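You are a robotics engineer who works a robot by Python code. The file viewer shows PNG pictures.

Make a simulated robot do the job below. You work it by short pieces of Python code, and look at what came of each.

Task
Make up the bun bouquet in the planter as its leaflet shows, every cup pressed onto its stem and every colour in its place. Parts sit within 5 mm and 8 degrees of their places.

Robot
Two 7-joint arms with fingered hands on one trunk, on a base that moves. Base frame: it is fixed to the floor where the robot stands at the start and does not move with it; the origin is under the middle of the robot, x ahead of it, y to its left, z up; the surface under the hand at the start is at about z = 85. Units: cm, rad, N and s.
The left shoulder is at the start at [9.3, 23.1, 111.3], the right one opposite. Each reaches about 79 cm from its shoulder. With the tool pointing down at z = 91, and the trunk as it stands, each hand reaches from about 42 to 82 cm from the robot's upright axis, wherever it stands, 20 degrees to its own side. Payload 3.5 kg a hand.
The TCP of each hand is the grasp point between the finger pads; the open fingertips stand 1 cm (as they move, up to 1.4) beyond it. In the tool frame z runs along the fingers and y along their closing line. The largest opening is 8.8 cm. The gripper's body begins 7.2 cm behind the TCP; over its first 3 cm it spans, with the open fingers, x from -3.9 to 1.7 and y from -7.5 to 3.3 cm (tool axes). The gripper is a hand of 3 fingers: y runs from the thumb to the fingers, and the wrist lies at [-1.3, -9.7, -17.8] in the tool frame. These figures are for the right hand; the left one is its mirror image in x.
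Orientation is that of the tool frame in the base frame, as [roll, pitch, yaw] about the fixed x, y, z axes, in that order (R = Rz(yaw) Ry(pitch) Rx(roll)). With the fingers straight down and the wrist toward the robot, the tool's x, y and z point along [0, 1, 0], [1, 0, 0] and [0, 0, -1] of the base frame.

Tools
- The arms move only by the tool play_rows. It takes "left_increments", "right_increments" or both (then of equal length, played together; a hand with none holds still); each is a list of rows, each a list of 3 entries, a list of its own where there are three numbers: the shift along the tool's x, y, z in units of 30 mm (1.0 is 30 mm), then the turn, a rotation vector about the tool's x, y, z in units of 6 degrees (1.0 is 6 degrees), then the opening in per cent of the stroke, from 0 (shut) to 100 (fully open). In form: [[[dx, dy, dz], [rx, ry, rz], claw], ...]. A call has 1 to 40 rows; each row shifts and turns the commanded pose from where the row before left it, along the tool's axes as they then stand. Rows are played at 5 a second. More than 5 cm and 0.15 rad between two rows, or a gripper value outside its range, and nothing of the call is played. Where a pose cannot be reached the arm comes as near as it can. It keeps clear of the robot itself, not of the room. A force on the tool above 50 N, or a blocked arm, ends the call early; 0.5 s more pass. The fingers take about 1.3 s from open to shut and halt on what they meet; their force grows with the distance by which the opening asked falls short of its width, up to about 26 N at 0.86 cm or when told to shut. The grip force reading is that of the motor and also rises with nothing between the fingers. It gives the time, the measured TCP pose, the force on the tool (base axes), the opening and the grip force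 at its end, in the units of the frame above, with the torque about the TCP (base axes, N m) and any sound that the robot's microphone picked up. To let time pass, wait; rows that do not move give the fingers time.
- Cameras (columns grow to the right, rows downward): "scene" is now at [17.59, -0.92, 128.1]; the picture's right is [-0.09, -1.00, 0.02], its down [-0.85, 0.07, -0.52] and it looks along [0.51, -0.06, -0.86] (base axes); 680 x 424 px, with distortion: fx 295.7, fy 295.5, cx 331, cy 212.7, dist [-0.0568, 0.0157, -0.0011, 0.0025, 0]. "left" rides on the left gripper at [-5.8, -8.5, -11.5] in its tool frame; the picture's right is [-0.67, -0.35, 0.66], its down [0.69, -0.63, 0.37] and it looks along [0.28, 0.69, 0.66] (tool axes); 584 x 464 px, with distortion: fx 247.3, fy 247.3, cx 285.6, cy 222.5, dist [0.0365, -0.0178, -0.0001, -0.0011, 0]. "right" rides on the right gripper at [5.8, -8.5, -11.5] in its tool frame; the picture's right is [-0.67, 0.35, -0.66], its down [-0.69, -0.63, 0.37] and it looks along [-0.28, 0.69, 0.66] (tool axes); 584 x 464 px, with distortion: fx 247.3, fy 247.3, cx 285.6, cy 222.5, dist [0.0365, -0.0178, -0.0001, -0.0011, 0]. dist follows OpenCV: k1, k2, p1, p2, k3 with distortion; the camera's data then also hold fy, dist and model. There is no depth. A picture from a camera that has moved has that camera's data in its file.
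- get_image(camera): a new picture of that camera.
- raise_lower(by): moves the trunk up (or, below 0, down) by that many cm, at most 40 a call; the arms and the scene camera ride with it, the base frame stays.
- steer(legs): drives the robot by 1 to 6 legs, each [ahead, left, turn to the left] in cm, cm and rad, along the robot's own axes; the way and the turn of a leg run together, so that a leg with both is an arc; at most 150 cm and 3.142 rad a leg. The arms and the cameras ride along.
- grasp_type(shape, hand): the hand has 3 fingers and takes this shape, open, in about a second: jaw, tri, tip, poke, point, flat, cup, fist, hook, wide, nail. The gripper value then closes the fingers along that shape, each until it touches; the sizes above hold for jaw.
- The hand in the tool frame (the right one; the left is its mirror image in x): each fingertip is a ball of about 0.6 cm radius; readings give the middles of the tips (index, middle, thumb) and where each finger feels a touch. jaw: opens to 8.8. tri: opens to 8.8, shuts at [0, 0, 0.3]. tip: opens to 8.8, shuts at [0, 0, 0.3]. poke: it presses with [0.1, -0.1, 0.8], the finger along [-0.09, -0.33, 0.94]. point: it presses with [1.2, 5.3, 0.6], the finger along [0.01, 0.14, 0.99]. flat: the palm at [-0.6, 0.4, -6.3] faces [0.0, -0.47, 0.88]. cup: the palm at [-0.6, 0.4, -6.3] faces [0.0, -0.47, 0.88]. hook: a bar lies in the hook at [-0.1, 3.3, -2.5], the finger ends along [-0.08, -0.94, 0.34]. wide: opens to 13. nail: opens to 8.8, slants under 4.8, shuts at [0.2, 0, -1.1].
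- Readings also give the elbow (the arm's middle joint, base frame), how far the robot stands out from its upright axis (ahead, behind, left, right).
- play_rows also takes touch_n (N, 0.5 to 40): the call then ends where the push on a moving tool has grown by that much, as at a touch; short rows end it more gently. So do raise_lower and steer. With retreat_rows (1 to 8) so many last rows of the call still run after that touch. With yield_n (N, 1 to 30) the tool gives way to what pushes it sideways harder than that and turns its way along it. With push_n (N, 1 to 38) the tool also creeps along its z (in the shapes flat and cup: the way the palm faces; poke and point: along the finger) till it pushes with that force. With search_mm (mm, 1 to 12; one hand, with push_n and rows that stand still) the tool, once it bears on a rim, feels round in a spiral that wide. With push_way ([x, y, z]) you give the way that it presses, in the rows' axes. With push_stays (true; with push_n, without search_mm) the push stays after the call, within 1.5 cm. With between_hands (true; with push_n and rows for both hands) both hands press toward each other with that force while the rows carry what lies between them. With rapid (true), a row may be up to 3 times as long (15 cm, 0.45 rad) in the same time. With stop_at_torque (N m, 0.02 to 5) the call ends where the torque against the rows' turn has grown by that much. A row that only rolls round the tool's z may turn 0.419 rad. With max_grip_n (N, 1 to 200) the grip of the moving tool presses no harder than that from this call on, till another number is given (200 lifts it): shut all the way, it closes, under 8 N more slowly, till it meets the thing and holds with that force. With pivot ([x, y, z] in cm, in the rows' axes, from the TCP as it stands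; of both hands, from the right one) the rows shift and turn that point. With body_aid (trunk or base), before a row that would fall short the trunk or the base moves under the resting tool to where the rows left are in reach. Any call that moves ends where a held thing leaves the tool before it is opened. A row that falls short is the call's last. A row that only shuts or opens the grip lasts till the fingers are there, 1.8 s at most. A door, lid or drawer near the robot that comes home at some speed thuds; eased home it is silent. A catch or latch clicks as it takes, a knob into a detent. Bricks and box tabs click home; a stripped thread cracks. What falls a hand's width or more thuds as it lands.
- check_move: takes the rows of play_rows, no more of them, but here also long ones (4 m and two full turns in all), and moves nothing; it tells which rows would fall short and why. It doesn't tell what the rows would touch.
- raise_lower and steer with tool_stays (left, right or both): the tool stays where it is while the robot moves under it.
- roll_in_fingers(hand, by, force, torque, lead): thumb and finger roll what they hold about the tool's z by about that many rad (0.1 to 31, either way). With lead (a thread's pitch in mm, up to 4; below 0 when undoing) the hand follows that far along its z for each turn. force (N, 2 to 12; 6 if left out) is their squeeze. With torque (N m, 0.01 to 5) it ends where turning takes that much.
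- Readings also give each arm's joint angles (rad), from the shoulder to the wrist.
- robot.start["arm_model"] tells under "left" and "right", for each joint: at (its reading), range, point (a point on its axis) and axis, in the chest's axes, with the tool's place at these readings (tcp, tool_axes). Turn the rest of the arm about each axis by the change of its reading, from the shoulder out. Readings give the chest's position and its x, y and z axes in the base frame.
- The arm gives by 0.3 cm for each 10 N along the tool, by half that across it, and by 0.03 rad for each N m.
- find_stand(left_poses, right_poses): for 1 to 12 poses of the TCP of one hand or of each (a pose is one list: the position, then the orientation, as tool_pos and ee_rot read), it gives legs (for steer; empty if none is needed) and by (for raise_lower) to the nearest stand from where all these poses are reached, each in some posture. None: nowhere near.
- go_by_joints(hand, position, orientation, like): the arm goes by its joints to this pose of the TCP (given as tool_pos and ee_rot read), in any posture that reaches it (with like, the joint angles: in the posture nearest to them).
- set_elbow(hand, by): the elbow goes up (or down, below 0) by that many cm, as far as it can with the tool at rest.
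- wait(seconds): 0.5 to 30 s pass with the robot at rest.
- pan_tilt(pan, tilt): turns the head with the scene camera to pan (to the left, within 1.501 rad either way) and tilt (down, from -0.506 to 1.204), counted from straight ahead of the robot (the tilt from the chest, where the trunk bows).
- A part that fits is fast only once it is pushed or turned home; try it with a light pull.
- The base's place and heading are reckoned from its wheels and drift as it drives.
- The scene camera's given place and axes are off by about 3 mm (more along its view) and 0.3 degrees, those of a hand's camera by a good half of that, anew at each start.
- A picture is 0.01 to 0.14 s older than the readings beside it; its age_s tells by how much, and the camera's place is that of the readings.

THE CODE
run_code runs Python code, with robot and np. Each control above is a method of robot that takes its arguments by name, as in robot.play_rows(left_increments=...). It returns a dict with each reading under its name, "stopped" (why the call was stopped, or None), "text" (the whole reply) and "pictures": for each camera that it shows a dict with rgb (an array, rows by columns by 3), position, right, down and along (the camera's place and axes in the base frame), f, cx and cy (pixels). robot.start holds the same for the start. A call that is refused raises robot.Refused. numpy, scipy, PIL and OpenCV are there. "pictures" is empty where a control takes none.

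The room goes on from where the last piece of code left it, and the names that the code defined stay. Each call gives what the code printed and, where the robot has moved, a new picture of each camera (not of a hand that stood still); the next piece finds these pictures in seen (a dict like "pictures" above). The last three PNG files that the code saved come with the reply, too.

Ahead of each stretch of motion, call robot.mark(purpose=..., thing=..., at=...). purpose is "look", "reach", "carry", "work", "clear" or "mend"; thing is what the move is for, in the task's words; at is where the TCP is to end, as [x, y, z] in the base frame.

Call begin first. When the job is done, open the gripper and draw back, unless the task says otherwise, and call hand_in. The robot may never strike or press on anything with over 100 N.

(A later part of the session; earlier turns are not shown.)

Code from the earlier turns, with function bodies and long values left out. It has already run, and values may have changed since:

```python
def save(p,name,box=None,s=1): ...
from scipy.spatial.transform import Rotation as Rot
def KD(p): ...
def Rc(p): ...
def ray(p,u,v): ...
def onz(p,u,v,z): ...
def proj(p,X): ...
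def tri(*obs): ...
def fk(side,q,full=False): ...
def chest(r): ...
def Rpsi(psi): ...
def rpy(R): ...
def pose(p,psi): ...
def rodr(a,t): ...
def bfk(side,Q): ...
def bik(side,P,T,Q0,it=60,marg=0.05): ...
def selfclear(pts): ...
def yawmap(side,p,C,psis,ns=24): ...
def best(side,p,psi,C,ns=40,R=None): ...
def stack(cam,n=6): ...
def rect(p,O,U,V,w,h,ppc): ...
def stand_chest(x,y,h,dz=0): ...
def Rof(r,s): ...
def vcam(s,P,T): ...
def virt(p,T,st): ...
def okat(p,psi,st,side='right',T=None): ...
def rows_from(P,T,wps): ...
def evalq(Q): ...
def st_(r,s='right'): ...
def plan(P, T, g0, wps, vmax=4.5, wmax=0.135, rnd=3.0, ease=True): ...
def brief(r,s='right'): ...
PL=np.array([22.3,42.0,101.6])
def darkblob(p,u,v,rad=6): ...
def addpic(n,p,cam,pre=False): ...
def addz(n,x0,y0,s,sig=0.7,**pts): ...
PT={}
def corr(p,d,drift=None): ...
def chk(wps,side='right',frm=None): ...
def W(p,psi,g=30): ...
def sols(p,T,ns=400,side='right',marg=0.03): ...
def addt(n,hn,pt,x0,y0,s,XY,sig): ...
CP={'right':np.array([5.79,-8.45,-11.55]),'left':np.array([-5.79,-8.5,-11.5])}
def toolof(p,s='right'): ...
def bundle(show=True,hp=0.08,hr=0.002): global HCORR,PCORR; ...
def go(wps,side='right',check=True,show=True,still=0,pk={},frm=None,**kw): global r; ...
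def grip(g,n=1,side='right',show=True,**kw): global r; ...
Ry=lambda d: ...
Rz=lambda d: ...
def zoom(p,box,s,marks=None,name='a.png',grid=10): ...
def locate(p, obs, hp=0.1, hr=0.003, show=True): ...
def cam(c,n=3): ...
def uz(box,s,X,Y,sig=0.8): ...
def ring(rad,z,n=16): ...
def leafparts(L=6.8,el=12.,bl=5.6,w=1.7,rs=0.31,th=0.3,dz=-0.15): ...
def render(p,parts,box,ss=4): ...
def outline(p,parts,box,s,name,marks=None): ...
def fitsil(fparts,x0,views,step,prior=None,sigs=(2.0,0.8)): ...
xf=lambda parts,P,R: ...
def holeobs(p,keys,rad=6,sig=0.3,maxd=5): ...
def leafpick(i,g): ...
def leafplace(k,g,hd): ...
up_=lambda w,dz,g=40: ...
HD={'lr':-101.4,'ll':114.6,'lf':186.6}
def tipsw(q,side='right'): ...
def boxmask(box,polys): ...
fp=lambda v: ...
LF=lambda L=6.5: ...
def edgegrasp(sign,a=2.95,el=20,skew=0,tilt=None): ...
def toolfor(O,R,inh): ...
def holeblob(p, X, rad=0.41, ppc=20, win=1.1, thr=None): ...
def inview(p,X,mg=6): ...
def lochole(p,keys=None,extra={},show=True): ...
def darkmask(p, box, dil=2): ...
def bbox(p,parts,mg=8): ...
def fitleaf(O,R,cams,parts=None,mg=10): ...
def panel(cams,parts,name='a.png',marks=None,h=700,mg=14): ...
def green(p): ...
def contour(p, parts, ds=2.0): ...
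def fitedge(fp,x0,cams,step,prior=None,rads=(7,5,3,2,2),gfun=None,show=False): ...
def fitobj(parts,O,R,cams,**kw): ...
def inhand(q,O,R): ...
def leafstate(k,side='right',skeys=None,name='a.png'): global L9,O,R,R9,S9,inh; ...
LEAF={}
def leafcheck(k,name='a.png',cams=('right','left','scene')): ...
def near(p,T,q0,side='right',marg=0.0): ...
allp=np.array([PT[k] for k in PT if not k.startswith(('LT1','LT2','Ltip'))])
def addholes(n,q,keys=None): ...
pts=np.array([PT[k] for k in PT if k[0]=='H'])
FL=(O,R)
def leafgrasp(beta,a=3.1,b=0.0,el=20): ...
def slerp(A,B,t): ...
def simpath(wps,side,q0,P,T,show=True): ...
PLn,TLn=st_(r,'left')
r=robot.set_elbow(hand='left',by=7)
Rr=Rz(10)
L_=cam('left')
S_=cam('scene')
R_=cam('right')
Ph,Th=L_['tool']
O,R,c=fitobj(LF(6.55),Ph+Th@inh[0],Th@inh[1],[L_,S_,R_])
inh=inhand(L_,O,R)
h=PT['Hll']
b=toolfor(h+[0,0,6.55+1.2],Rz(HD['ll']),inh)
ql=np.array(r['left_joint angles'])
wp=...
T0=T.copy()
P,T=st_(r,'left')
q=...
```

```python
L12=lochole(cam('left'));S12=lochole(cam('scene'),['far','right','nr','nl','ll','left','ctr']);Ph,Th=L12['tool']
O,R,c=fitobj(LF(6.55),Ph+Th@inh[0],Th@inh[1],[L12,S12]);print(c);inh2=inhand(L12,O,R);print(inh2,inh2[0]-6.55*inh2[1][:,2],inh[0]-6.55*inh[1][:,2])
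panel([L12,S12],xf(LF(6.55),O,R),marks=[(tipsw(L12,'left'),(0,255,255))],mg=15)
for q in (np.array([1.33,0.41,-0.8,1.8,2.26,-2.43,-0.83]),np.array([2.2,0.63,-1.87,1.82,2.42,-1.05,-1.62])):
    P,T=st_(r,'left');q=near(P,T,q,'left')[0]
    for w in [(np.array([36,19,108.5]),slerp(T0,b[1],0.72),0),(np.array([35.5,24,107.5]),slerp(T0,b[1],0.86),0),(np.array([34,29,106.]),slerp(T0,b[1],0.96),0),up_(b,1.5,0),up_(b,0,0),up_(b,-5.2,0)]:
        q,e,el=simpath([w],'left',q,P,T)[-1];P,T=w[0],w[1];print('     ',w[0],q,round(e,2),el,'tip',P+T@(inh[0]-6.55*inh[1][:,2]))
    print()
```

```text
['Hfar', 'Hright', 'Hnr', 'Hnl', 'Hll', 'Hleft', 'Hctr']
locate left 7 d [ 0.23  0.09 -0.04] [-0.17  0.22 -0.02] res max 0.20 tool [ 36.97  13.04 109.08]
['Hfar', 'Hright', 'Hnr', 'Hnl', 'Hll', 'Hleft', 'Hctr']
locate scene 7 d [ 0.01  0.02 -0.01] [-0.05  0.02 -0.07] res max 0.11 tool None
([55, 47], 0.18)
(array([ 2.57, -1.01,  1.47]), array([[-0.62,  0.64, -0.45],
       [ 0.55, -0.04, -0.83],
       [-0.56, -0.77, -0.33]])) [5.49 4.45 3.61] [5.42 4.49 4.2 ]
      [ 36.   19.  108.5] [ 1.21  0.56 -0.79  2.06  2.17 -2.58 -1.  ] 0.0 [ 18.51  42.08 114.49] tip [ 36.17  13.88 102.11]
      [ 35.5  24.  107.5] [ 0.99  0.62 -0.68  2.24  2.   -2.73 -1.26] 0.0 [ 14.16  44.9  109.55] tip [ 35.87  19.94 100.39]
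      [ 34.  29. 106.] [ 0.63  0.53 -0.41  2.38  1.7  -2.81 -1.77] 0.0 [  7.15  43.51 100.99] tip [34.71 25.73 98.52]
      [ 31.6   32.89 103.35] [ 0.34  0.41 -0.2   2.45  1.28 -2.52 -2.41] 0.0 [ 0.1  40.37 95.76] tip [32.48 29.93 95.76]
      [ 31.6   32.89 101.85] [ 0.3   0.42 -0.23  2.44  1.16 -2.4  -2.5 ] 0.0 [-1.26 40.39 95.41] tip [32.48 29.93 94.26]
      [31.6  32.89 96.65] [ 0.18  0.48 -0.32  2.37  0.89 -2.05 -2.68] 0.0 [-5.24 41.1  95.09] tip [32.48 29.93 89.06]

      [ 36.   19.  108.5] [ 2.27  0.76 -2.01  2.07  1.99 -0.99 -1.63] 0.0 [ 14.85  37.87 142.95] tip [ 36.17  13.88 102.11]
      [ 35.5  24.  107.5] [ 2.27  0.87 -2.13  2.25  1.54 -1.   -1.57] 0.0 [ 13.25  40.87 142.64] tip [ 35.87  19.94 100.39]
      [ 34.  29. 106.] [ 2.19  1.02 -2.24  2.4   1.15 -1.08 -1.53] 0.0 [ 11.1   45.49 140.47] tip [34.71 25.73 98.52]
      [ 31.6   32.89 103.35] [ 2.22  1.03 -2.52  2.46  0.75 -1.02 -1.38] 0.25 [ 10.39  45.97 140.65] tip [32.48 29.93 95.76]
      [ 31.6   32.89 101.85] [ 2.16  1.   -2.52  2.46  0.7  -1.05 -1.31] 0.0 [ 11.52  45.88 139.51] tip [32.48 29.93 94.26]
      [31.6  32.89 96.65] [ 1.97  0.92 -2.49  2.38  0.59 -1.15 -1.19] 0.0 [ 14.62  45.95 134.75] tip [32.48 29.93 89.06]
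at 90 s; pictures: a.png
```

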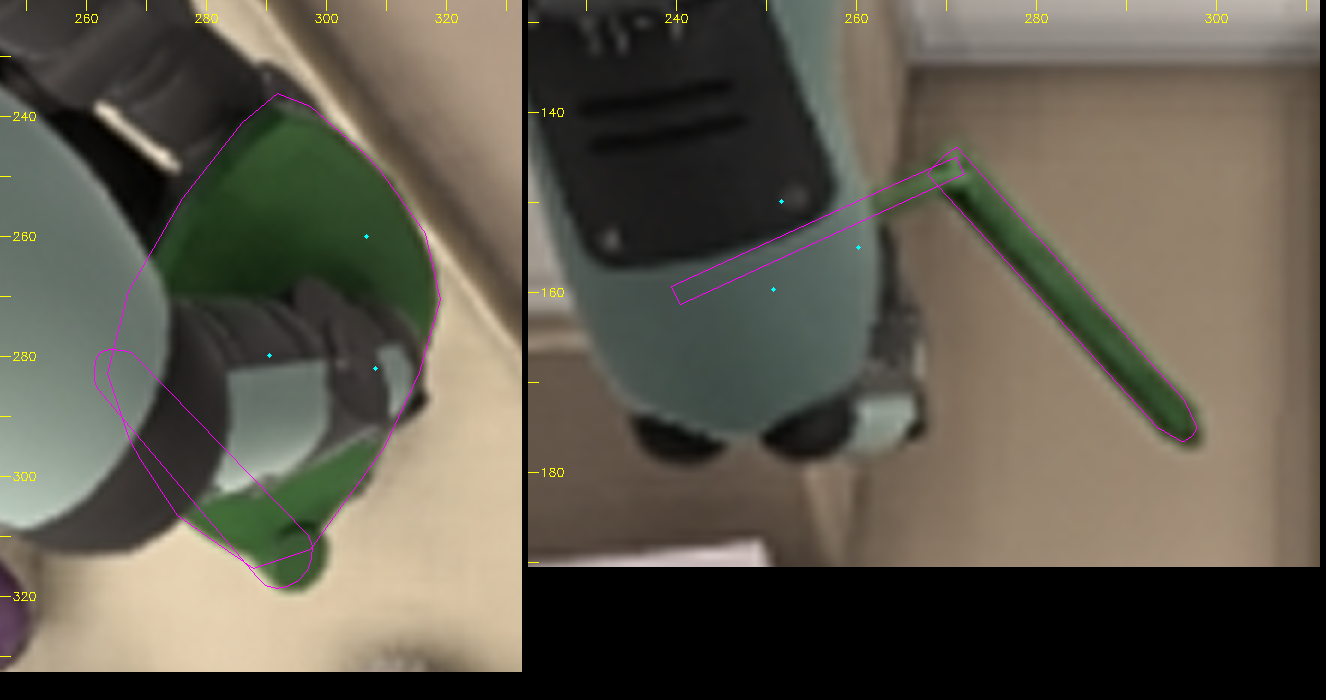

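```python
r=robot.set_elbow(hand='left',by=-11);brief(r,'left')
assert r['stopped'] is None and r['left_elbow'][2]<119
go([(np.array([36,19,109.]),slerp(T0,b[1],0.72),0),(np.array([35.5,24,108.5]),slerp(T0,b[1],0.86),0)],'left',pk=dict(rnd=4,vmax=3,wmax=0.1))
if r['stopped'] is None and r['left_elbow'][1]<47:
    go([(np.array([33.6,30,106.5]),slerp(T0,b[1],0.97),0)],'left',pk=dict(rnd=4,vmax=3,wmax=0.1))
```

```text
t 91.3 | tool_pos=[36.85, 12.9, 109.08] ee_rot=[-2.415, -0.138, -1.432] force=[-0.5, 0.0, 0.0] wrist_torque=[0.0, 0.0, -0.02] opening=0.05 finger_force=4.6 joint angles=[1.365, 0.443, -0.836, 1.82, 2.243, -2.342, -0.866] elbow=[21.58, 38.18, 117.54]
    left_touch: [[-0.47, 0.09, 0.26], [0.75, -0.1, 0.34], [0.14, -0.28, 0.3]]
t 93.4 | tool_pos=[35.44, 23.95, 108.52] ee_rot=[-2.075, 0.244, -1.844] force=[0.0, -0.2, -0.8] wrist_torque=[-0.01, 0.0, -0.01] opening=0.01 finger_force=5.3 joint angles=[1.121, 0.747, -0.803, 2.262, 1.922, -2.463, -1.342] elbow=[14.92, 46.95, 114.24]
    left_touch: [[-0.51, 0.13, 0.3], [0.72, -0.08, 0.32], [0.1, -0.26, 0.25]]
   ! left joints allow a turn about the tool's z of: [2.618, -2.793]
t 94.6 | tool_pos=[33.71, 30.04, 106.58] ee_rot=[-2.006, 0.42, -1.983] force=[0.3, 0.2, 0.2] wrist_torque=[0.0, 0.03, -0.03] opening=0.01 finger_force=5.1 joint angles=[0.801, 0.888, -0.628, 2.421, 1.569, -2.314, -1.847] elbow=[6.9, 51.26, 109.63]
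    left_touch: [[-0.51, 0.1, 0.3], [0.86, -0.13, 0.27], [0.04, -0.27, 0.28]]
   ! left joints allow a turn about the tool's z of: [2.618, -3.665]
at 95 s; pictures: scene, left
```

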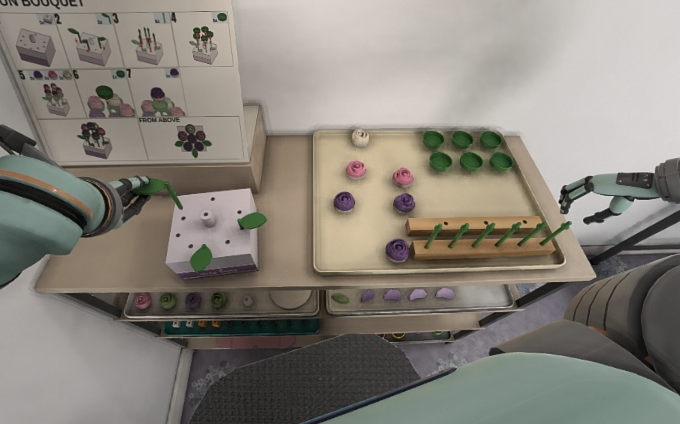

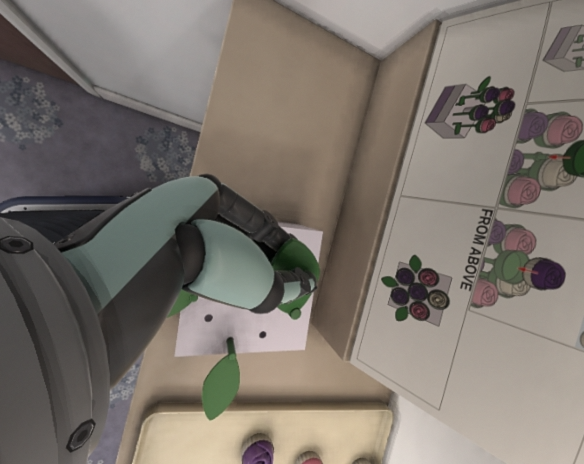

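```python
L13=lochole(cam('left'),['nr','right']);S13=lochole(cam('scene'))
def intool(p,PT_):
    Ph,Th=PT_;q=dict(p);M=Th.T@Rc(p);q.update(position=Th.T@(p['position']-Ph),right=M[:,0],down=M[:,1],along=M[:,2]);return q
VIEWS=[intool(S12,L12['tool']),intool(S13,L13['tool']),intool(L13,L13['tool']),intool(R_,L_['tool']),intool(S_,L_['tool'])]
O,R,c=fitobj(LF(6.55),inh[0],inh[1],VIEWS);print(c,O,O-6.55*R[:,2],R);inh=(O,R)
panel(VIEWS[:4],xf(LF(6.55),O,R),h=500)
r=robot.set_elbow(hand='left',by=-6);brief(r,'left')
```

```text
['Hnr', 'Hright']
locate left 2 d [ 0.17  0.02 -0.03] [-0.03  0.23 -0.13] res max 0.14 tool [ 33.84  30.07 106.49]
['Hfar', 'Hright', 'Hnr', 'Hnl', 'Hll', 'Hleft', 'Hctr']
locate scene 7 d [ 0.01  0.03 -0.01] [-0.06  0.01 -0.06] res max 0.06 tool None
([44, 47, 58, 36, 21], 0.38) [ 2.57 -0.99  1.51] [5.28 4.42 4.01] [[-0.63  0.66 -0.41]
 [ 0.56  0.02 -0.83]
 [-0.54 -0.75 -0.38]]
t 95.5 | tool_pos=[33.67, 30.0, 106.62] ee_rot=[-2.0, 0.415, -1.984] force=[-0.1, 0.4, -0.2] wrist_torque=[0.02, -0.02, 0.0] opening=0.01 finger_force=4.8 joint angles=[0.653, 0.66, -0.435, 2.417, 1.649, -2.632, -1.843] elbow=[6.55, 46.61, 103.38]
    left_touch: [[-0.47, 0.09, 0.28], [0.83, -0.14, 0.31], [0.13, -0.27, 0.31]]
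at 95 s; pictures: scene
```

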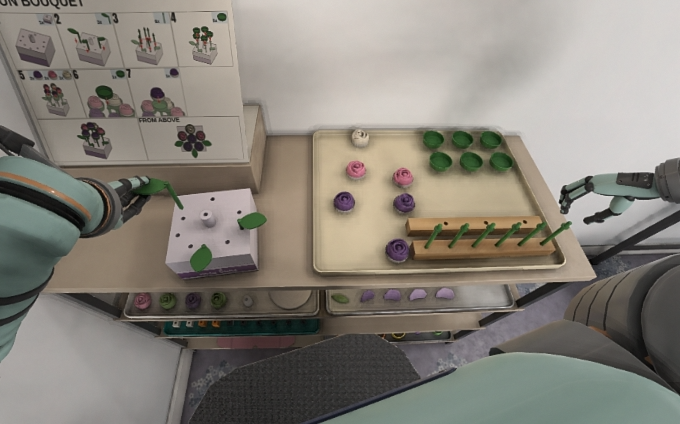

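```python
b=toolfor(h+[0,0,6.55+1.0],Rz(HD['ll']),inh)
Pn,Tn=st_(r,'left');off=L13['tool'][0]-np.array([33.71,30.04,106.58])
go([up_(b,1.5,0),up_(b,0,0)],'left',frm=(Pn+off,Tn),pk=dict(vmax=1.8,wmax=0.06,rnd=1),still=1)
L14=lochole(cam('left'),['nr','right','far','ctr']);S14=lochole(cam('scene',6));Ph,Th=L14['tool']
Op,Rp=Ph+Th@inh[0],Th@inh[1];print('by hand pose: top',Op-h,'tip',Op-6.55*Rp[:,2]-h)
O,R,c=fitobj(LF(6.55),Op,Rp,[L14,S14]);print('fit: top',O-h,'tip',O-6.55*R[:,2]-h,np.degrees(np.arctan2(R[1,0],R[0,0])),c)
panel([L14,S14],xf(LF(6.55),O,R),marks=[(pts,(255,0,0))],mg=20)
```

```text
t 97.1 | tool_pos=[31.59, 32.96, 101.36] ee_rot=[-2.003, 0.424, -1.949] force=[0.0, -0.1, -0.5] wrist_torque=[0.02, -0.01, 0.01] opening=0.01 finger_force=4.4 joint angles=[0.44, 0.735, -0.436, 2.443, 1.297, -2.313, -2.121] elbow=[0.29, 48.21, 101.46]
    left_touch: [[-0.42, 0.07, 0.3], [0.79, -0.04, 0.27], [0.12, -0.27, 0.32]]
   ! left joints allow a turn about the tool's z of: [2.618, -3.316]
['Hnr', 'Hright', 'Hfar', 'Hctr']
locate left 4 d [ 0.17  0.1  -0.09] [-0.    0.15 -0.17] res max 0.29 tool [ 31.76  32.95 101.47]
['Hfar', 'Hright', 'Hnr', 'Hnl', 'Hleft', 'Hctr']
locate scene 6 d [ 0.01  0.02 -0.01] [-0.05  0.03 -0.06] res max 0.05 tool None
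by hand pose: top [0.04 0.08 7.61] tip [0.06 0.06 1.06]
fit: top [0.07 0.11 7.63] tip [-0.02  0.18  1.08] 116.34696166200173 ([57, 47], 0.27)
at 97 s; pictures: scene, left, a.png
```

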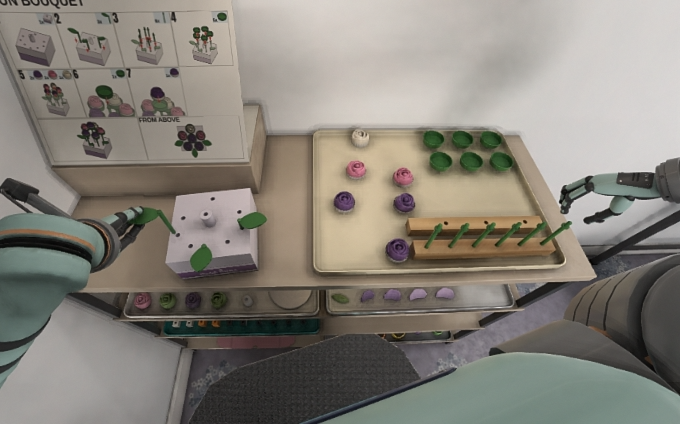

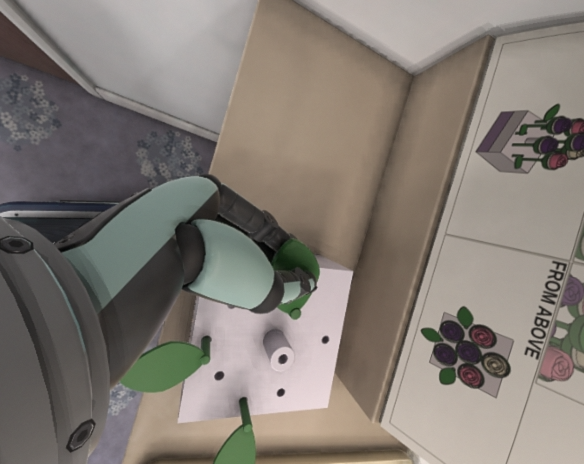

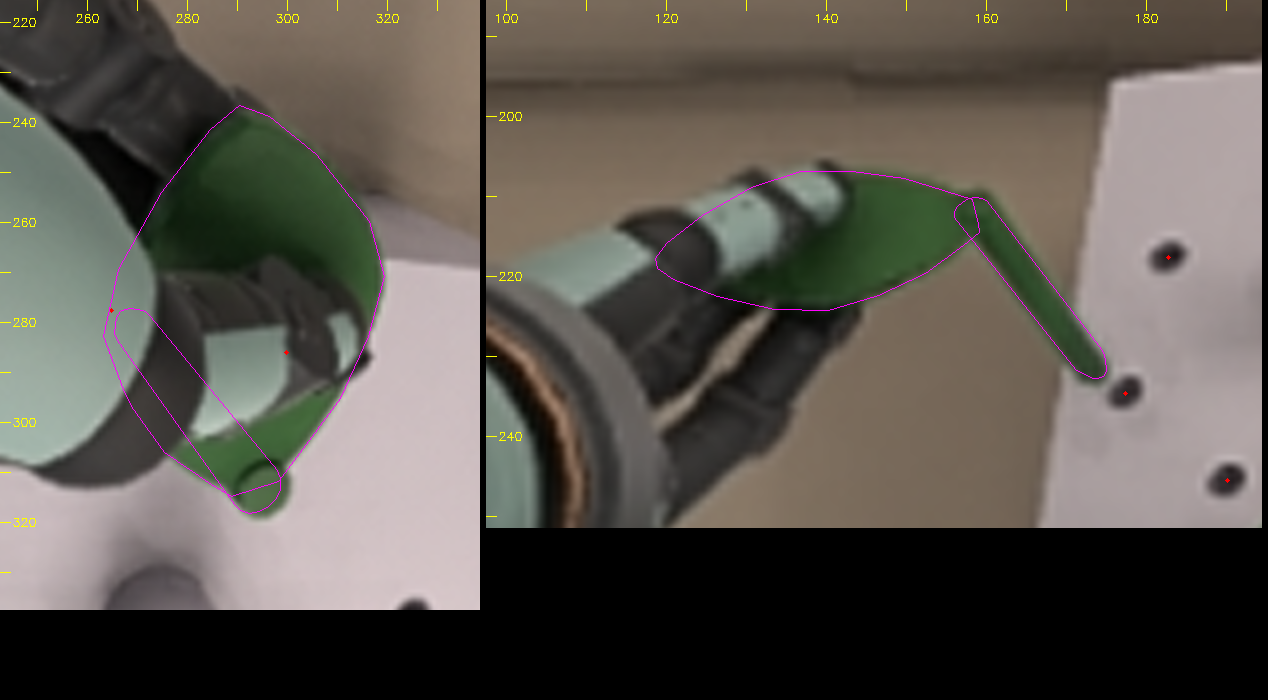

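```python
inh=inhand(L14,O,R)
b1=toolfor(h+[0,0,6.55+0.45],Rz(HD['ll']),inh);b2=toolfor(h+[0,0,6.55-2.0],Rz(HD['ll']),inh)
go([(b1[0],b1[1],0),(b2[0],b2[1],0)],'left',frm=L14['tool'],pk=dict(vmax=0.5,rnd=0),touch_n=2)
L14=lochole(cam('left'),['nr','right','far','ctr']);S14=lochole(cam('scene',6));Ph,Th=L14['tool']
Op,Rp=Ph+Th@inh[0],Th@inh[1];print('by hand pose: top',Op-h,'tip',Op-6.55*Rp[:,2]-h)
O,R,c=fitobj(LF(4.4),Op,Rp,[L14,S14]);print('fit: top',O-h,'tip',O-6.55*R[:,2]-h,np.degrees(np.arctan2(R[1,0],R[0,0])),c)
panel([L14,S14],xf(LF(6.55),O,R),marks=[(pts,(255,0,0))],mg=20)
```

```text
t 99.1 | tool_pos=[31.57, 32.77, 98.2] ee_rot=[-1.988, 0.421, -1.967] force=[0.4, 0.1, 0.2] wrist_torque=[-0.03, 0.0, -0.01] opening=0.01 finger_force=4.9 joint angles=[0.339, 0.721, -0.464, 2.403, 1.075, -2.096, -2.309] elbow=[-2.72, 47.36, 99.87]
    left_touch: [[-0.5, 0.06, 0.27], [0.83, -0.21, 0.33], [0.12, -0.33, 0.31]]
   ! left joints allow a turn about the tool's z of: [2.793, -3.665]
['Hnr', 'Hright', 'Hfar', 'Hctr']
locate left 4 d [ 0.22  0.05 -0.1 ] [ 0.01  0.17 -0.2 ] res max 0.21 tool [31.75 32.8  98.33]
['Hfar', 'Hright', 'Hnr', 'Hnl', 'Hleft', 'Hctr']
locate scene 6 d [ 0.01  0.02 -0.  ] [-0.04  0.02 -0.07] res max 0.07 tool None
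by hand pose: top [-0.   -0.06  4.51] tip [-0.02 -0.03 -2.04]
fit: top [ 0.08 -0.05  4.5 ] tip [ 0.22  0.07 -2.04] 116.44044940473327 ([56, 36], 0.25)
at 99 s; pictures: scene, left, a.png
```

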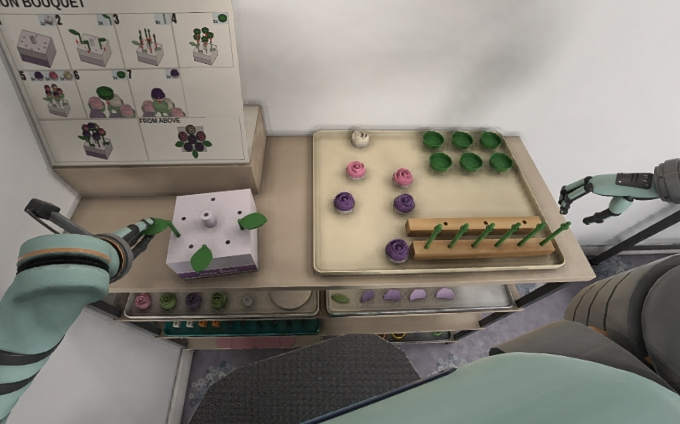

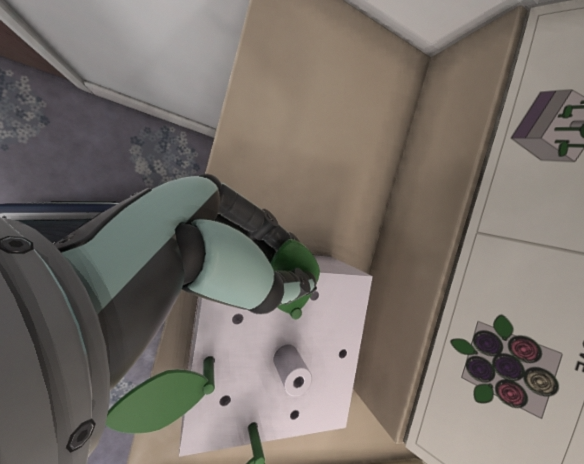

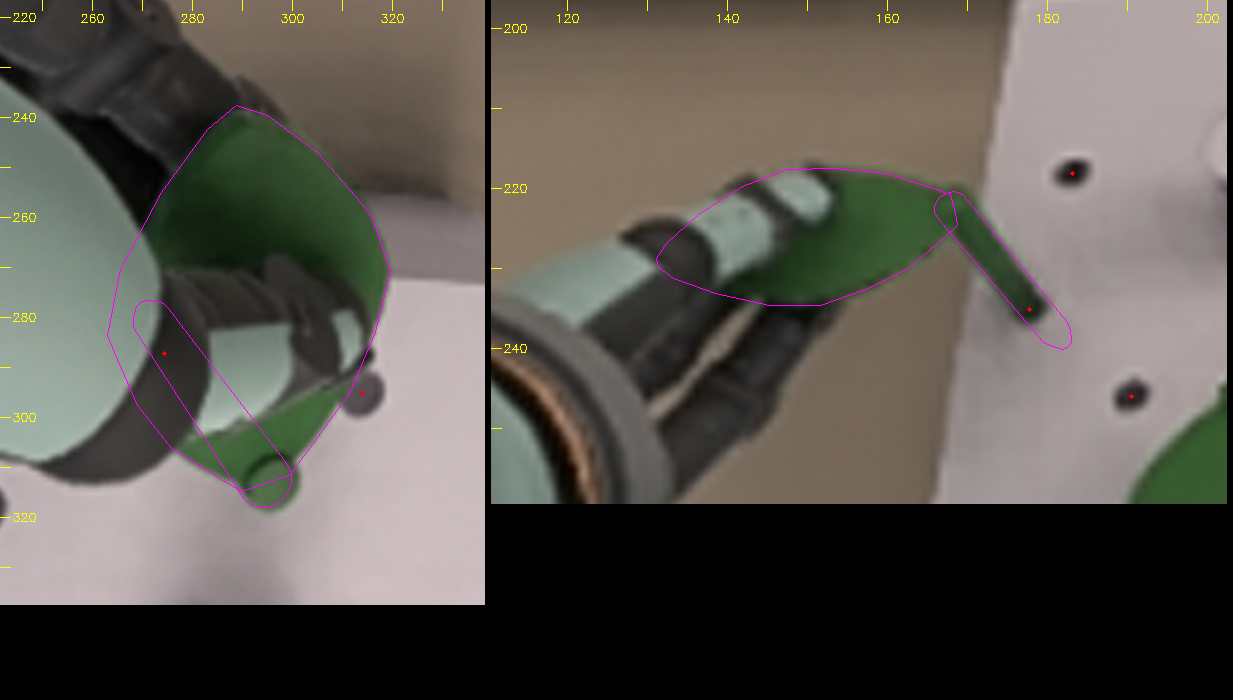

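```python
Ph,Th=L14['tool'];Rr=Rz(-1.5)
go([(O+Rr@(Ph-O)+[0,0,-1.8],Rr@Th,0)],'left',frm=L14['tool'],pk=dict(vmax=0.45,rnd=0,ease=False),touch_n=2)
P,T=st_(r,'left')
robot.mark(purpose='clear',thing='fallen leaf',at=PL.tolist())
grip(24,2,'left',show=False)
go([(P+T@np.array([-0.8,0.75,-4.2]),T,30)],'left',pk=dict(vmax=1.6))
leafcheck('ll',cams=('left','scene'))
P,T=st_(r,'left');q=np.array(r['left_joint angles']);print(np.degrees(Rot.from_matrix(T.T@TLn).magnitude()))
wp=[(np.array([25,38,99.]),slerp(T,TLn,0.3),60),(np.array([22.5,41,101.]),slerp(T,TLn,0.7),90),(PL,TLn,100)]
print(chk(wp,'left'))
for w in wp:
    q,e,el=simpath([w],'left',q,P,T)[-1];P,T=w[0],w[1];print('     ',w[0],q,round(e,2),el,'wrist',P+T@[1.3,-9.7,-17.8],'cam',P+T@CP['left'])
```

```text
t 100.5 | tool_pos=[31.66, 32.83, 96.43] ee_rot=[-1.981, 0.425, -1.991] force=[-0.8, 0.0, 0.4] wrist_torque=[-0.03, 0.01, 0.01] opening=0.01 finger_force=5.0 joint angles=[0.3, 0.742, -0.489, 2.374, 0.979, -1.958, -2.402] elbow=[-3.73, 47.69, 100.2]
    left_touch: [[-0.46, 0.09, 0.3], [0.83, -0.27, 0.26], [0.12, -0.34, 0.28]]
   ! left joints allow a turn about the tool's z of: [2.793, -4.189]
t 103.3 | tool_pos=[28.01, 34.76, 97.81] ee_rot=[-1.981, 0.425, -1.991] force=[-0.3, 0.6, 0.3] wrist_torque=[-0.01, 0.01, 0.01] opening=2.52 finger_force=0.1 joint angles=[0.185, 0.841, -0.38, 2.499, 1.044, -1.944, -2.41] elbow=[-7.68, 49.39, 101.21]
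   ! left joints allow a turn about the tool's z of: [0.175, -4.189]
ll top-hole [-0.18  0.01  2.65] axis [-0.04  0.02  1.  ] heading 110.2 (want 114.6) ([52, 50], 0.18)
136.12730786644659
left hand would fall short: row 1, 2, 3 (row 1: joint 4, 7 at its end (1 is at the shoulder); short by 3.7 cm and 0.576 rad; another posture of the arm reaches the last pose; with body_aid the robot looks for a place from which the rows are in reach)
      [25. 38. 99.] [-0.03  1.28 -0.47  2.46  0.32 -1.13 -2.95] 3.4 [-14.54  54.89 111.76] wrist [  7.41  36.13 108.99] cam [ 16.52  36.75 111.83]
      [ 22.5  41.  101. ] [-0.3   1.71 -0.43  2.43 -0.68 -0.82 -2.89] 0.0 [-15.86  56.16 124.46] wrist [  3.27  44.01 106.8 ] cam [  9.97  37.7  109.38]
      [ 22.3  42.  101.6] [-0.3   1.84 -0.43  2.26 -1.45 -0.73 -2.75] 0.0 [-14.39  55.94 128.  ] wrist [  4.42  49.88 107.15] cam [  7.63  40.92 106.24]
at 103 s; pictures: scene, left, a.png
```

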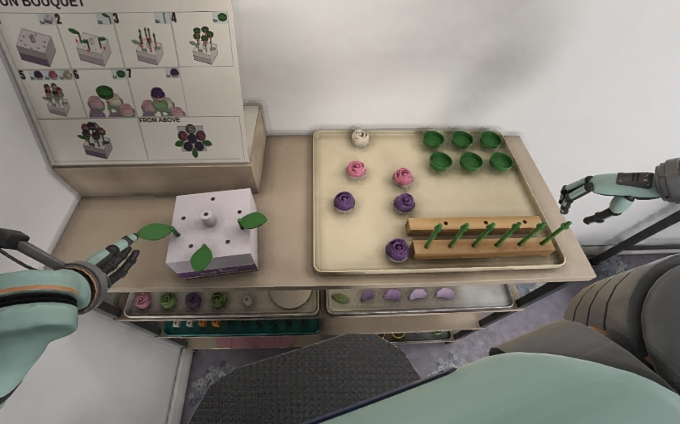

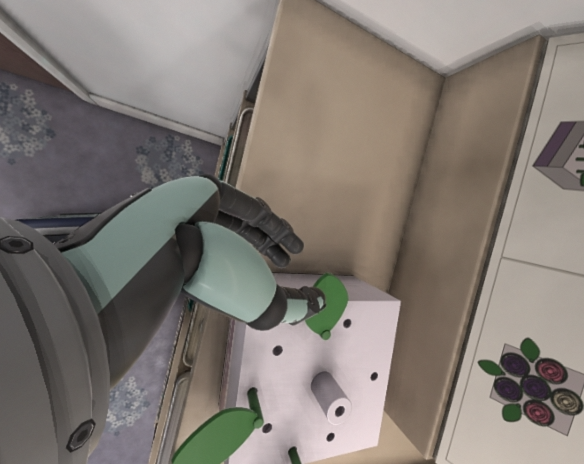

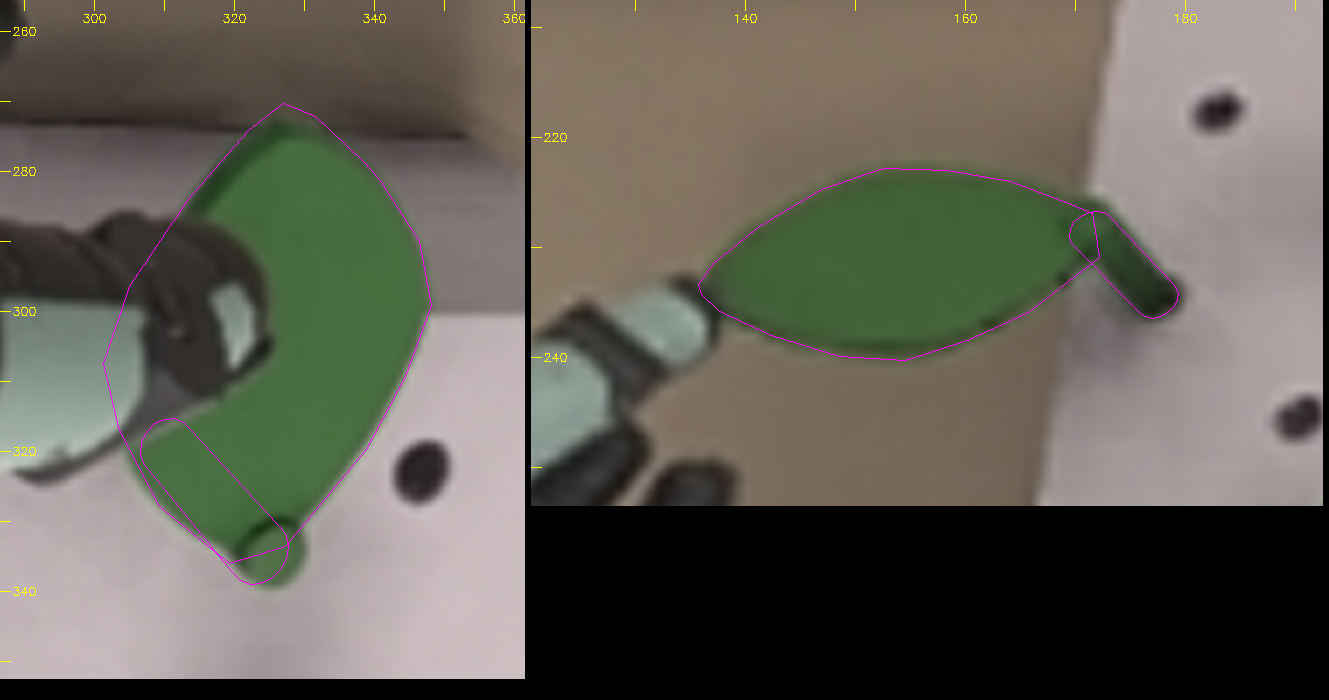

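```python
cp_,cR_=chest(r);q0=np.array(r['left_joint angles']);qP=np.array([-0.183,0.265,0.574,2.278,1.82,-1.337,-0.024])
P,T=st_(r,'left');p0,R0_,_,_=bfk('left',q0);d0=P-(cp_+cR_@p0[0]);print(d0)
lv=np.concatenate(xf(LF(2.5),*LEAF['ll']));JW=[]
for t_ in np.linspace(0,1,9)[1:]:
    w=np.array([t_**0.7]*4+[t_,t_,t_**1.3]);q=q0+(qP-q0)*w
    p,Rr,pp,_=bfk('left',q);Pw=cp_+cR_@p[0]+d0;Tw=cR_@Rr[0];Wp=cp_+pp[0]@cR_.T
    tp=Pw+np.array([[0,2,0.5],[0,-2,0.5],[0,3.5,-4]])@Tw.T
    JW.append((Pw,Tw,30));print(Pw,q,'el',Wp[3],'wr',Wp[5],'cam',Pw+Tw@CP['left'],'leaf dist',np.linalg.norm(tp[:,None]-lv,axis=2).min().round(1))
print(chk(JW,'left'))
```

```text
[ 0.33 -0.02 -0.07]
[28.84 37.21 98.53] [ 0.1   0.71 -0.16  2.45  1.14 -1.87 -2.25] el [-9.31 46.61 98.55] wr [ 13.62  36.14 112.34] cam [ 20.4   42.8  110.18] leaf dist 2.9
[28.63 38.76 98.5 ] [ 0.05  0.62 -0.02  2.42  1.24 -1.79 -2.02] el [-10.45  44.64  97.11] wr [ 13.26  38.66 112.19] cam [ 18.26  45.62 107.63] leaf dist 3.6
[27.95 40.   98.23] [-0.    0.55  0.1   2.39  1.33 -1.72 -1.74] el [-11.51  42.85  96.04] wr [ 12.47  40.99 111.76] cam [ 15.68  46.75 104.69] leaf dist 4.3
[26.96 40.82 97.91] [-0.04  0.49  0.21  2.36  1.43 -1.64 -1.44] el [-12.51  41.15  95.21] wr [ 11.33  43.15 111.12] cam [ 13.13  46.19 102.16] leaf dist 5.0
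[25.81 41.19 97.85] [-0.08  0.43  0.31  2.34  1.53 -1.56 -1.11] el [-13.47  39.5   94.56] wr [  9.89  45.12 110.32] cam [ 11.    44.37 100.79] leaf dist 5.6
[24.63 41.23 98.35] [-0.12  0.37  0.4   2.32  1.63 -1.49 -0.77] el [-14.38  37.89  94.06] wr [  8.19  46.89 109.4 ] cam [  9.48  42.16 101.11] leaf dist 6.6
[23.49 41.3  99.65] [-0.15  0.32  0.49  2.3   1.72 -1.41 -0.4 ] el [-15.25  36.3   93.68] wr [  6.25  48.43 108.39] cam [  8.48  40.65 103.15] leaf dist 8.2
[ 22.31  41.84 101.79] [-0.18  0.27  0.57  2.28  1.82 -1.34 -0.02] el [-16.08  34.74  93.42] wr [  4.09  49.73 107.34] cam [  7.62  40.79 106.38] leaf dist 10.7
every row is in reach
at 103 s; pictures: scene
```

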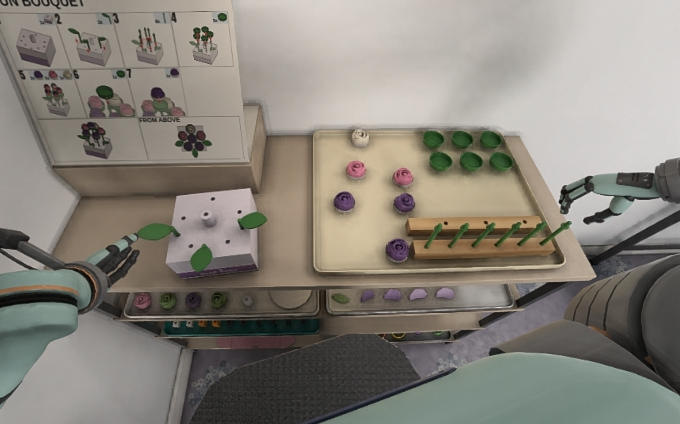

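```python
r=robot.set_elbow(hand='left',by=-4);print(r['left_elbow'],r['left_joint angles'])
JW=[(p-[0.5 if i<3 else 0,0,-0.3 if i<5 else 0],Tt,g) for i,(p,Tt,g) in enumerate(JW)]
JW[5]=(*JW[5][:2],60);JW[6]=(*JW[6][:2],85);JW[7]=(PL,TLn,100)
for seg in (JW[:2],JW[2:5],JW[5:]):
    if r['stopped'] or r['left_elbow'][1]>49: print('hold');break
    go(seg,'left',pk=dict(rnd=3,vmax=2.5,wmax=0.13,ease=False))
```

```text
[-7.97, 45.43, 98.24] [0.127, 0.675, -0.279, 2.494, 1.047, -2.049, -2.527]
t 106.3 | tool_pos=[28.05, 38.83, 98.7] ee_rot=[-1.824, -0.273, -1.392] force=[-0.2, 0.4, 0.0] wrist_torque=[-0.03, -0.02, 0.01] opening=2.52 finger_force=0.0 joint angles=[0.035, 0.49, 0.054, 2.433, 1.271, -1.918, -2.063] elbow=[-9.73, 41.83, 95.02]
   ! left joints allow a turn about the tool's z of: [3.665, -2.269]
t 109.1 | tool_pos=[25.72, 41.3, 98.14] ee_rot=[-3.103, -0.89, 0.349] force=[-0.6, 0.6, 0.0] wrist_torque=[0.0, -0.01, -0.01] opening=2.52 finger_force=0.2 joint angles=[-0.031, 0.307, 0.375, 2.344, 1.569, -1.731, -1.11] elbow=[-11.25, 36.98, 93.09]
   ! left joints allow a turn about the tool's z of: [3.665, -0.698]
t 112.2 | tool_pos=[22.28, 41.98, 101.56] ee_rot=[2.398, 0.378, 1.34] force=[-0.2, -0.2, -0.1] wrist_torque=[0.0, 0.02, -0.02] opening=8.12 finger_force=0.0 joint angles=[-0.145, 0.216, 0.611, 2.269, 1.827, -1.422, -0.009] elbow=[-14.56, 33.9, 92.85]
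   ! left joints allow a turn about the tool's z of: [4.363, -0.698]
at 112 s; pictures: scene, left
```

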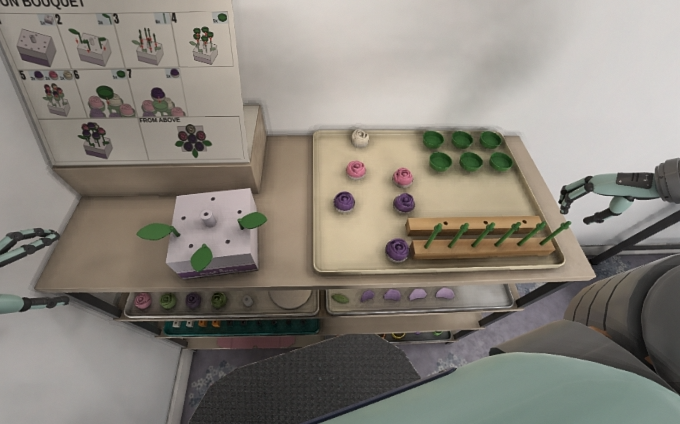

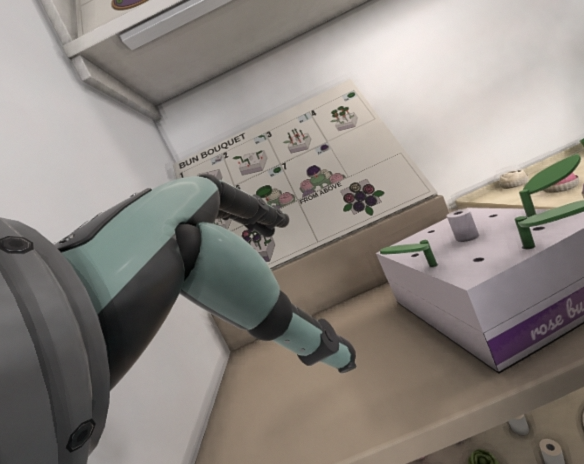

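```python
leafcheck('ll',cams=('left','scene'),name='b.png')
def stemparts(L=11.3,rs=0.375,rp=0.375,zc=1.3,rc=0.65,tc=0.25,tip=True):
    sh=[ring(rs,-zc),ring(rs,-L+0.5),ring(rs*0.55,-L)] if tip else [ring(rs,-zc),ring(rs,-L)]
    return [np.concatenate([ring(rp*0.75,0),ring(rp,-0.2),ring(rp,-zc)]),np.concatenate([ring(rc,-zc),ring(rc,-zc-tc)]),np.concatenate(sh)]
R_=cam('right',5);bx=(100,100)
o={'LB1':(*holeblob(R_,PT['LB1'],rad=0.42,win=0.9),0.4),'LB2':uz(bx,4,554,426,0.5),'SB6':uz(bx,4,386,806),'SB5':uz(bx,4,381,593),'SB4':uz(bx,4,374,411),'SB3':uz(bx,4,368,250),'ST6':uz(bx,4,596,722),'ST5':uz(bx,4,567,456),'ST4':uz(bx,4,540,235),'ST3':uz(bx,4,519,46)}
R11=locate(R_['raw'],o)
fp=lambda v:xf(stemparts(8.3,*v[5:],tip=False),v[:3],Rot.from_rotvec([v[3],v[4],0]).as_matrix())
for k,cs in (('ST6',[R11,PCORR['r10'],PCORR['s5']]),('ST5',[R11,PCORR['r10'],PCORR['r8'],PCORR['s5']])):
    v,c=fitedge(fp,[*PT[k],0,0,0.375,0.375,1.3,0.65,0.25],cs,[.03]*3+[.005]*2+[.01,.01,.03,.02,.03],rads=(4,3,2,2));print(k,v,c)
panel(cs[:3],fp(v),h=600)
```

```text
ll top-hole [-0.07  0.05  2.55] axis [-0.01 -0.01  1.  ] heading 112.9 (want 114.6) ([68, 49], 0.2)
locate right 10 d [ 0.02 -0.08  0.1 ] [ 0.07  0.11 -0.04] res max 1.04 tool [ 31.54 -43.06  99.31]
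ST6 [ 31.38 -43.25  96.85   0.     0.     0.36   0.4    1.26   0.66   0.32] ([60, 68, 38], 0.26)
ST5 [ 31.45 -38.21  96.88  -0.     0.01   0.35   0.38   1.32   0.69   0.19] ([56, 77, 91, 32], 0.3)
at 116 s; pictures: b.png
```

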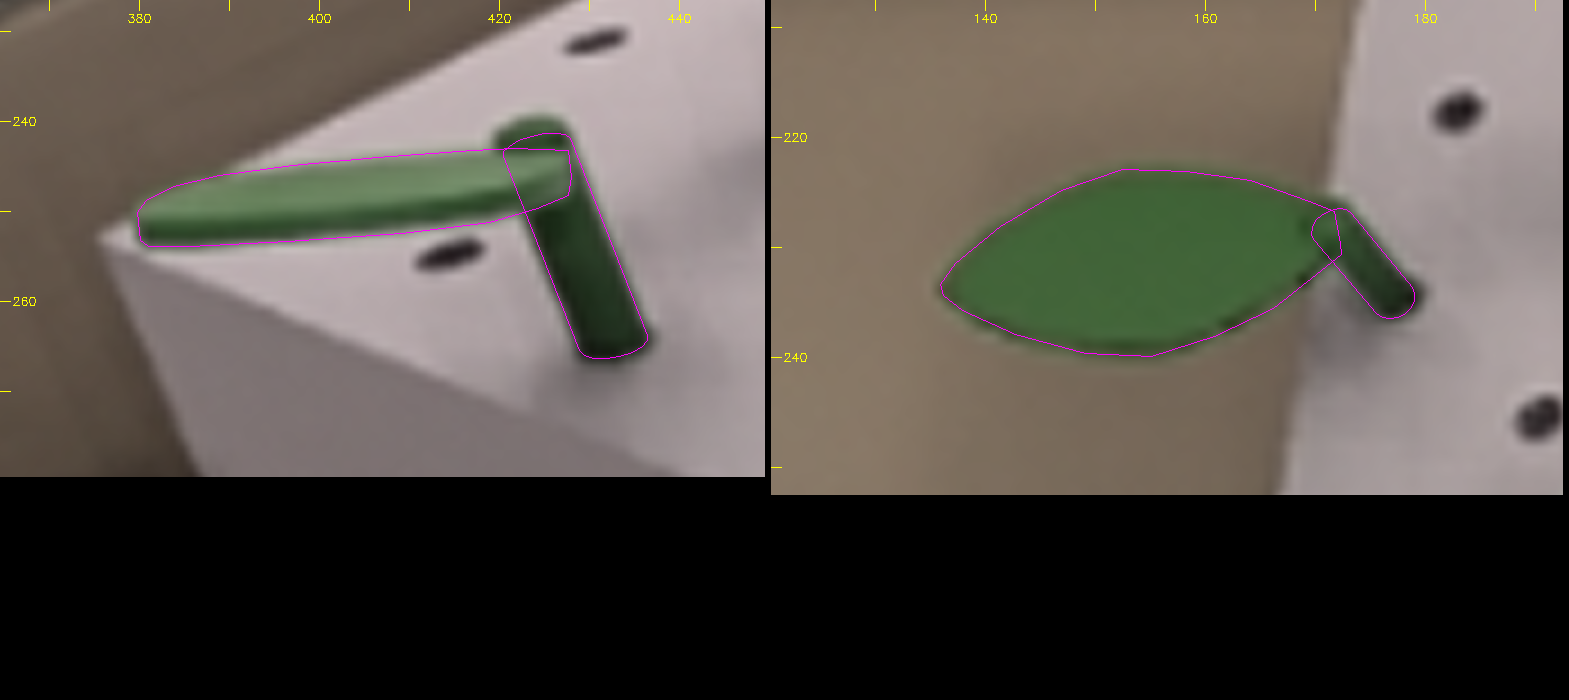

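```python
STM=lambda L=11.4,tip=True:stemparts(L,0.355,0.39,1.3,0.68,0.23,tip)
STOP={6:np.array([31.38,-43.25,96.86]),5:np.array([31.45,-38.21,96.86])}
T=Rpsi(50);a=STOP[6]-[0,0,1.42+0.3]-T@[-0.18,-0.1,0.33]
robot.mark(purpose='reach',thing='first stem',at=a.tolist())
go([(a+[0,0,2.0],T,28),(a,T,26)],frm=R11['tool'],pk=dict(vmax=1.6,rnd=0.5),still=1)
R_=cam('right');S_=cam('scene');print(R_['tool'][0],a)
panel([R_,S_],xf(STM(8.5,False),STOP[6],np.eye(3)),marks=[(tipsw(R_),(0,255,255)),(allp,(255,0,0))],mg=25)
```

```text
t 118.1 | tool_pos=[31.19, -43.15, 95.37] ee_rot=[3.136, -0.004, 2.443] force=[0.1, 1.0, 0.1] wrist_torque=[0.03, 0.01, 0.02] opening=2.49 finger_force=0.2 joint angles=[1.789, 2.386, -2.374, 1.84, 2.641, -0.869, -1.197] elbow=[1.39, -47.82, 128.28]
   ! right joints allow a turn about the tool's z of: [0.698, -0.524]
[ 31.28 -43.17  95.46] [ 31.31 -43.06  95.47]
at 119 s; pictures: scene, right, a.png
```

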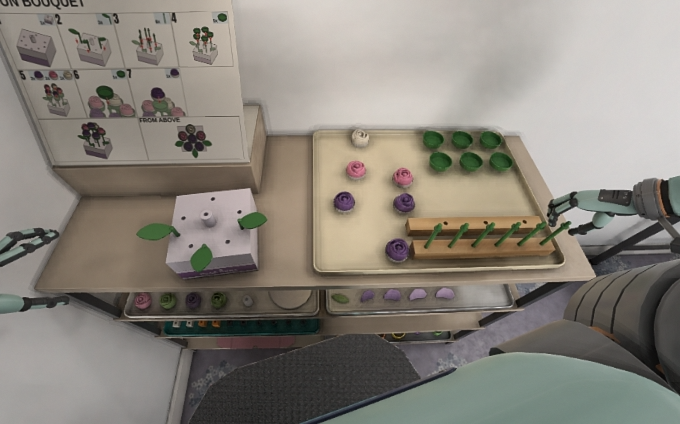

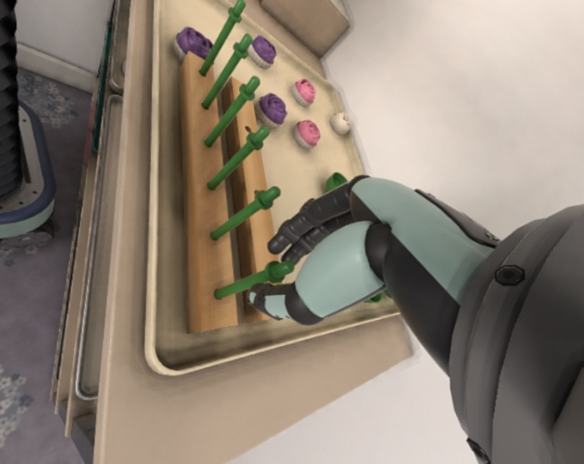

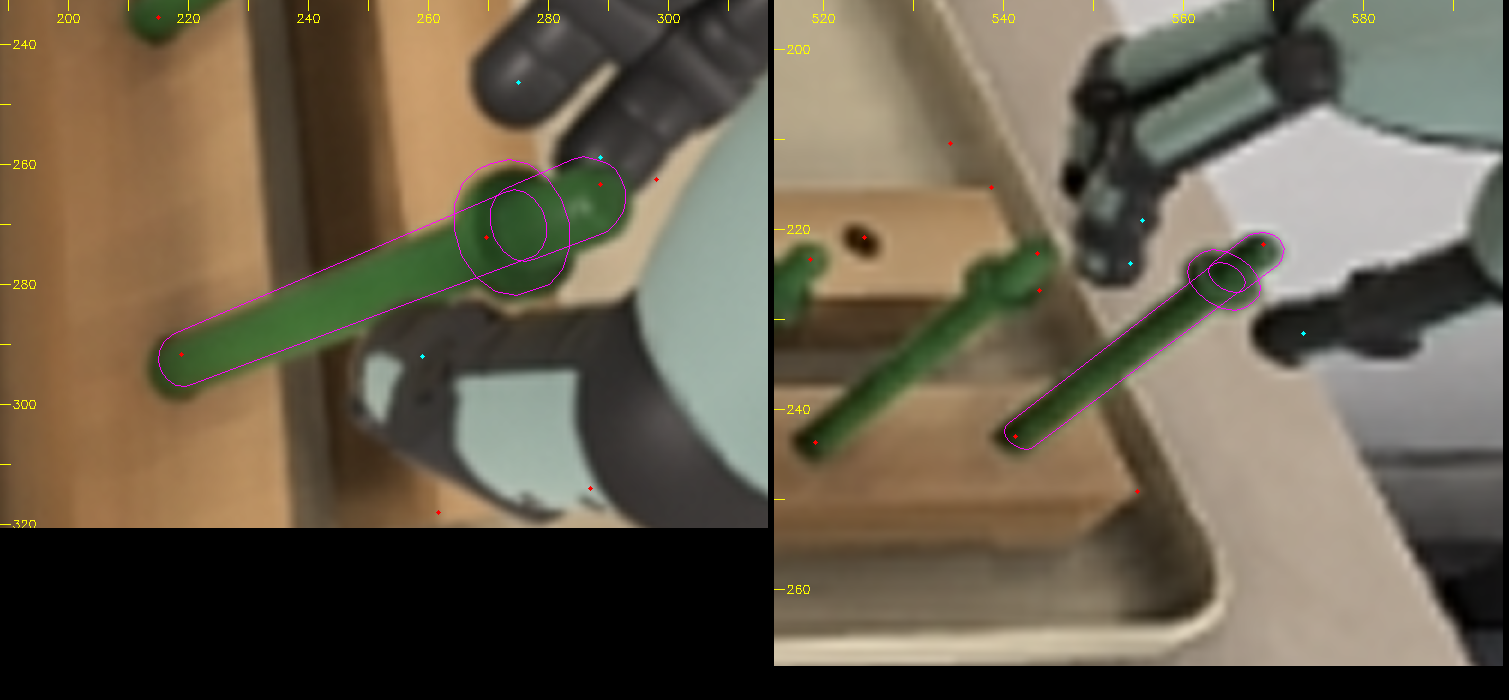

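```python
grip(0,3,max_grip_n=3)
R_=cam('right');S_=cam('scene')
panel([R_,S_],xf(STM(8.5,False),STOP[6],np.eye(3)),marks=[(tipsw(R_),(0,255,255)),(allp,(255,0,0))],mg=25)
```

```text
t 122.9 | tool_pos=[31.2, -43.15, 95.37] ee_rot=[3.136, -0.004, 2.443] force=[-0.6, 0.2, -0.2] wrist_torque=[0.0, 0.03, -0.01] opening=0.56 finger_force=2.7 joint angles=[1.789, 2.386, -2.374, 1.84, 2.641, -0.869, -1.197] elbow=[1.39, -47.82, 128.28]
    right_touch: [[0.29, 0.49, -0.23], [-0.57, 0.29, 0.17], [-0.12, -0.6, -0.26]]
   ! right joints allow a turn about the tool's z of: [0.698, -0.524]
   tips [[0.45, 0.58, 0.34], [-0.93, 0.62, 0.33], [0.05, -0.85, 0.16]]
at 124 s; pictures: scene, right, a.png
```

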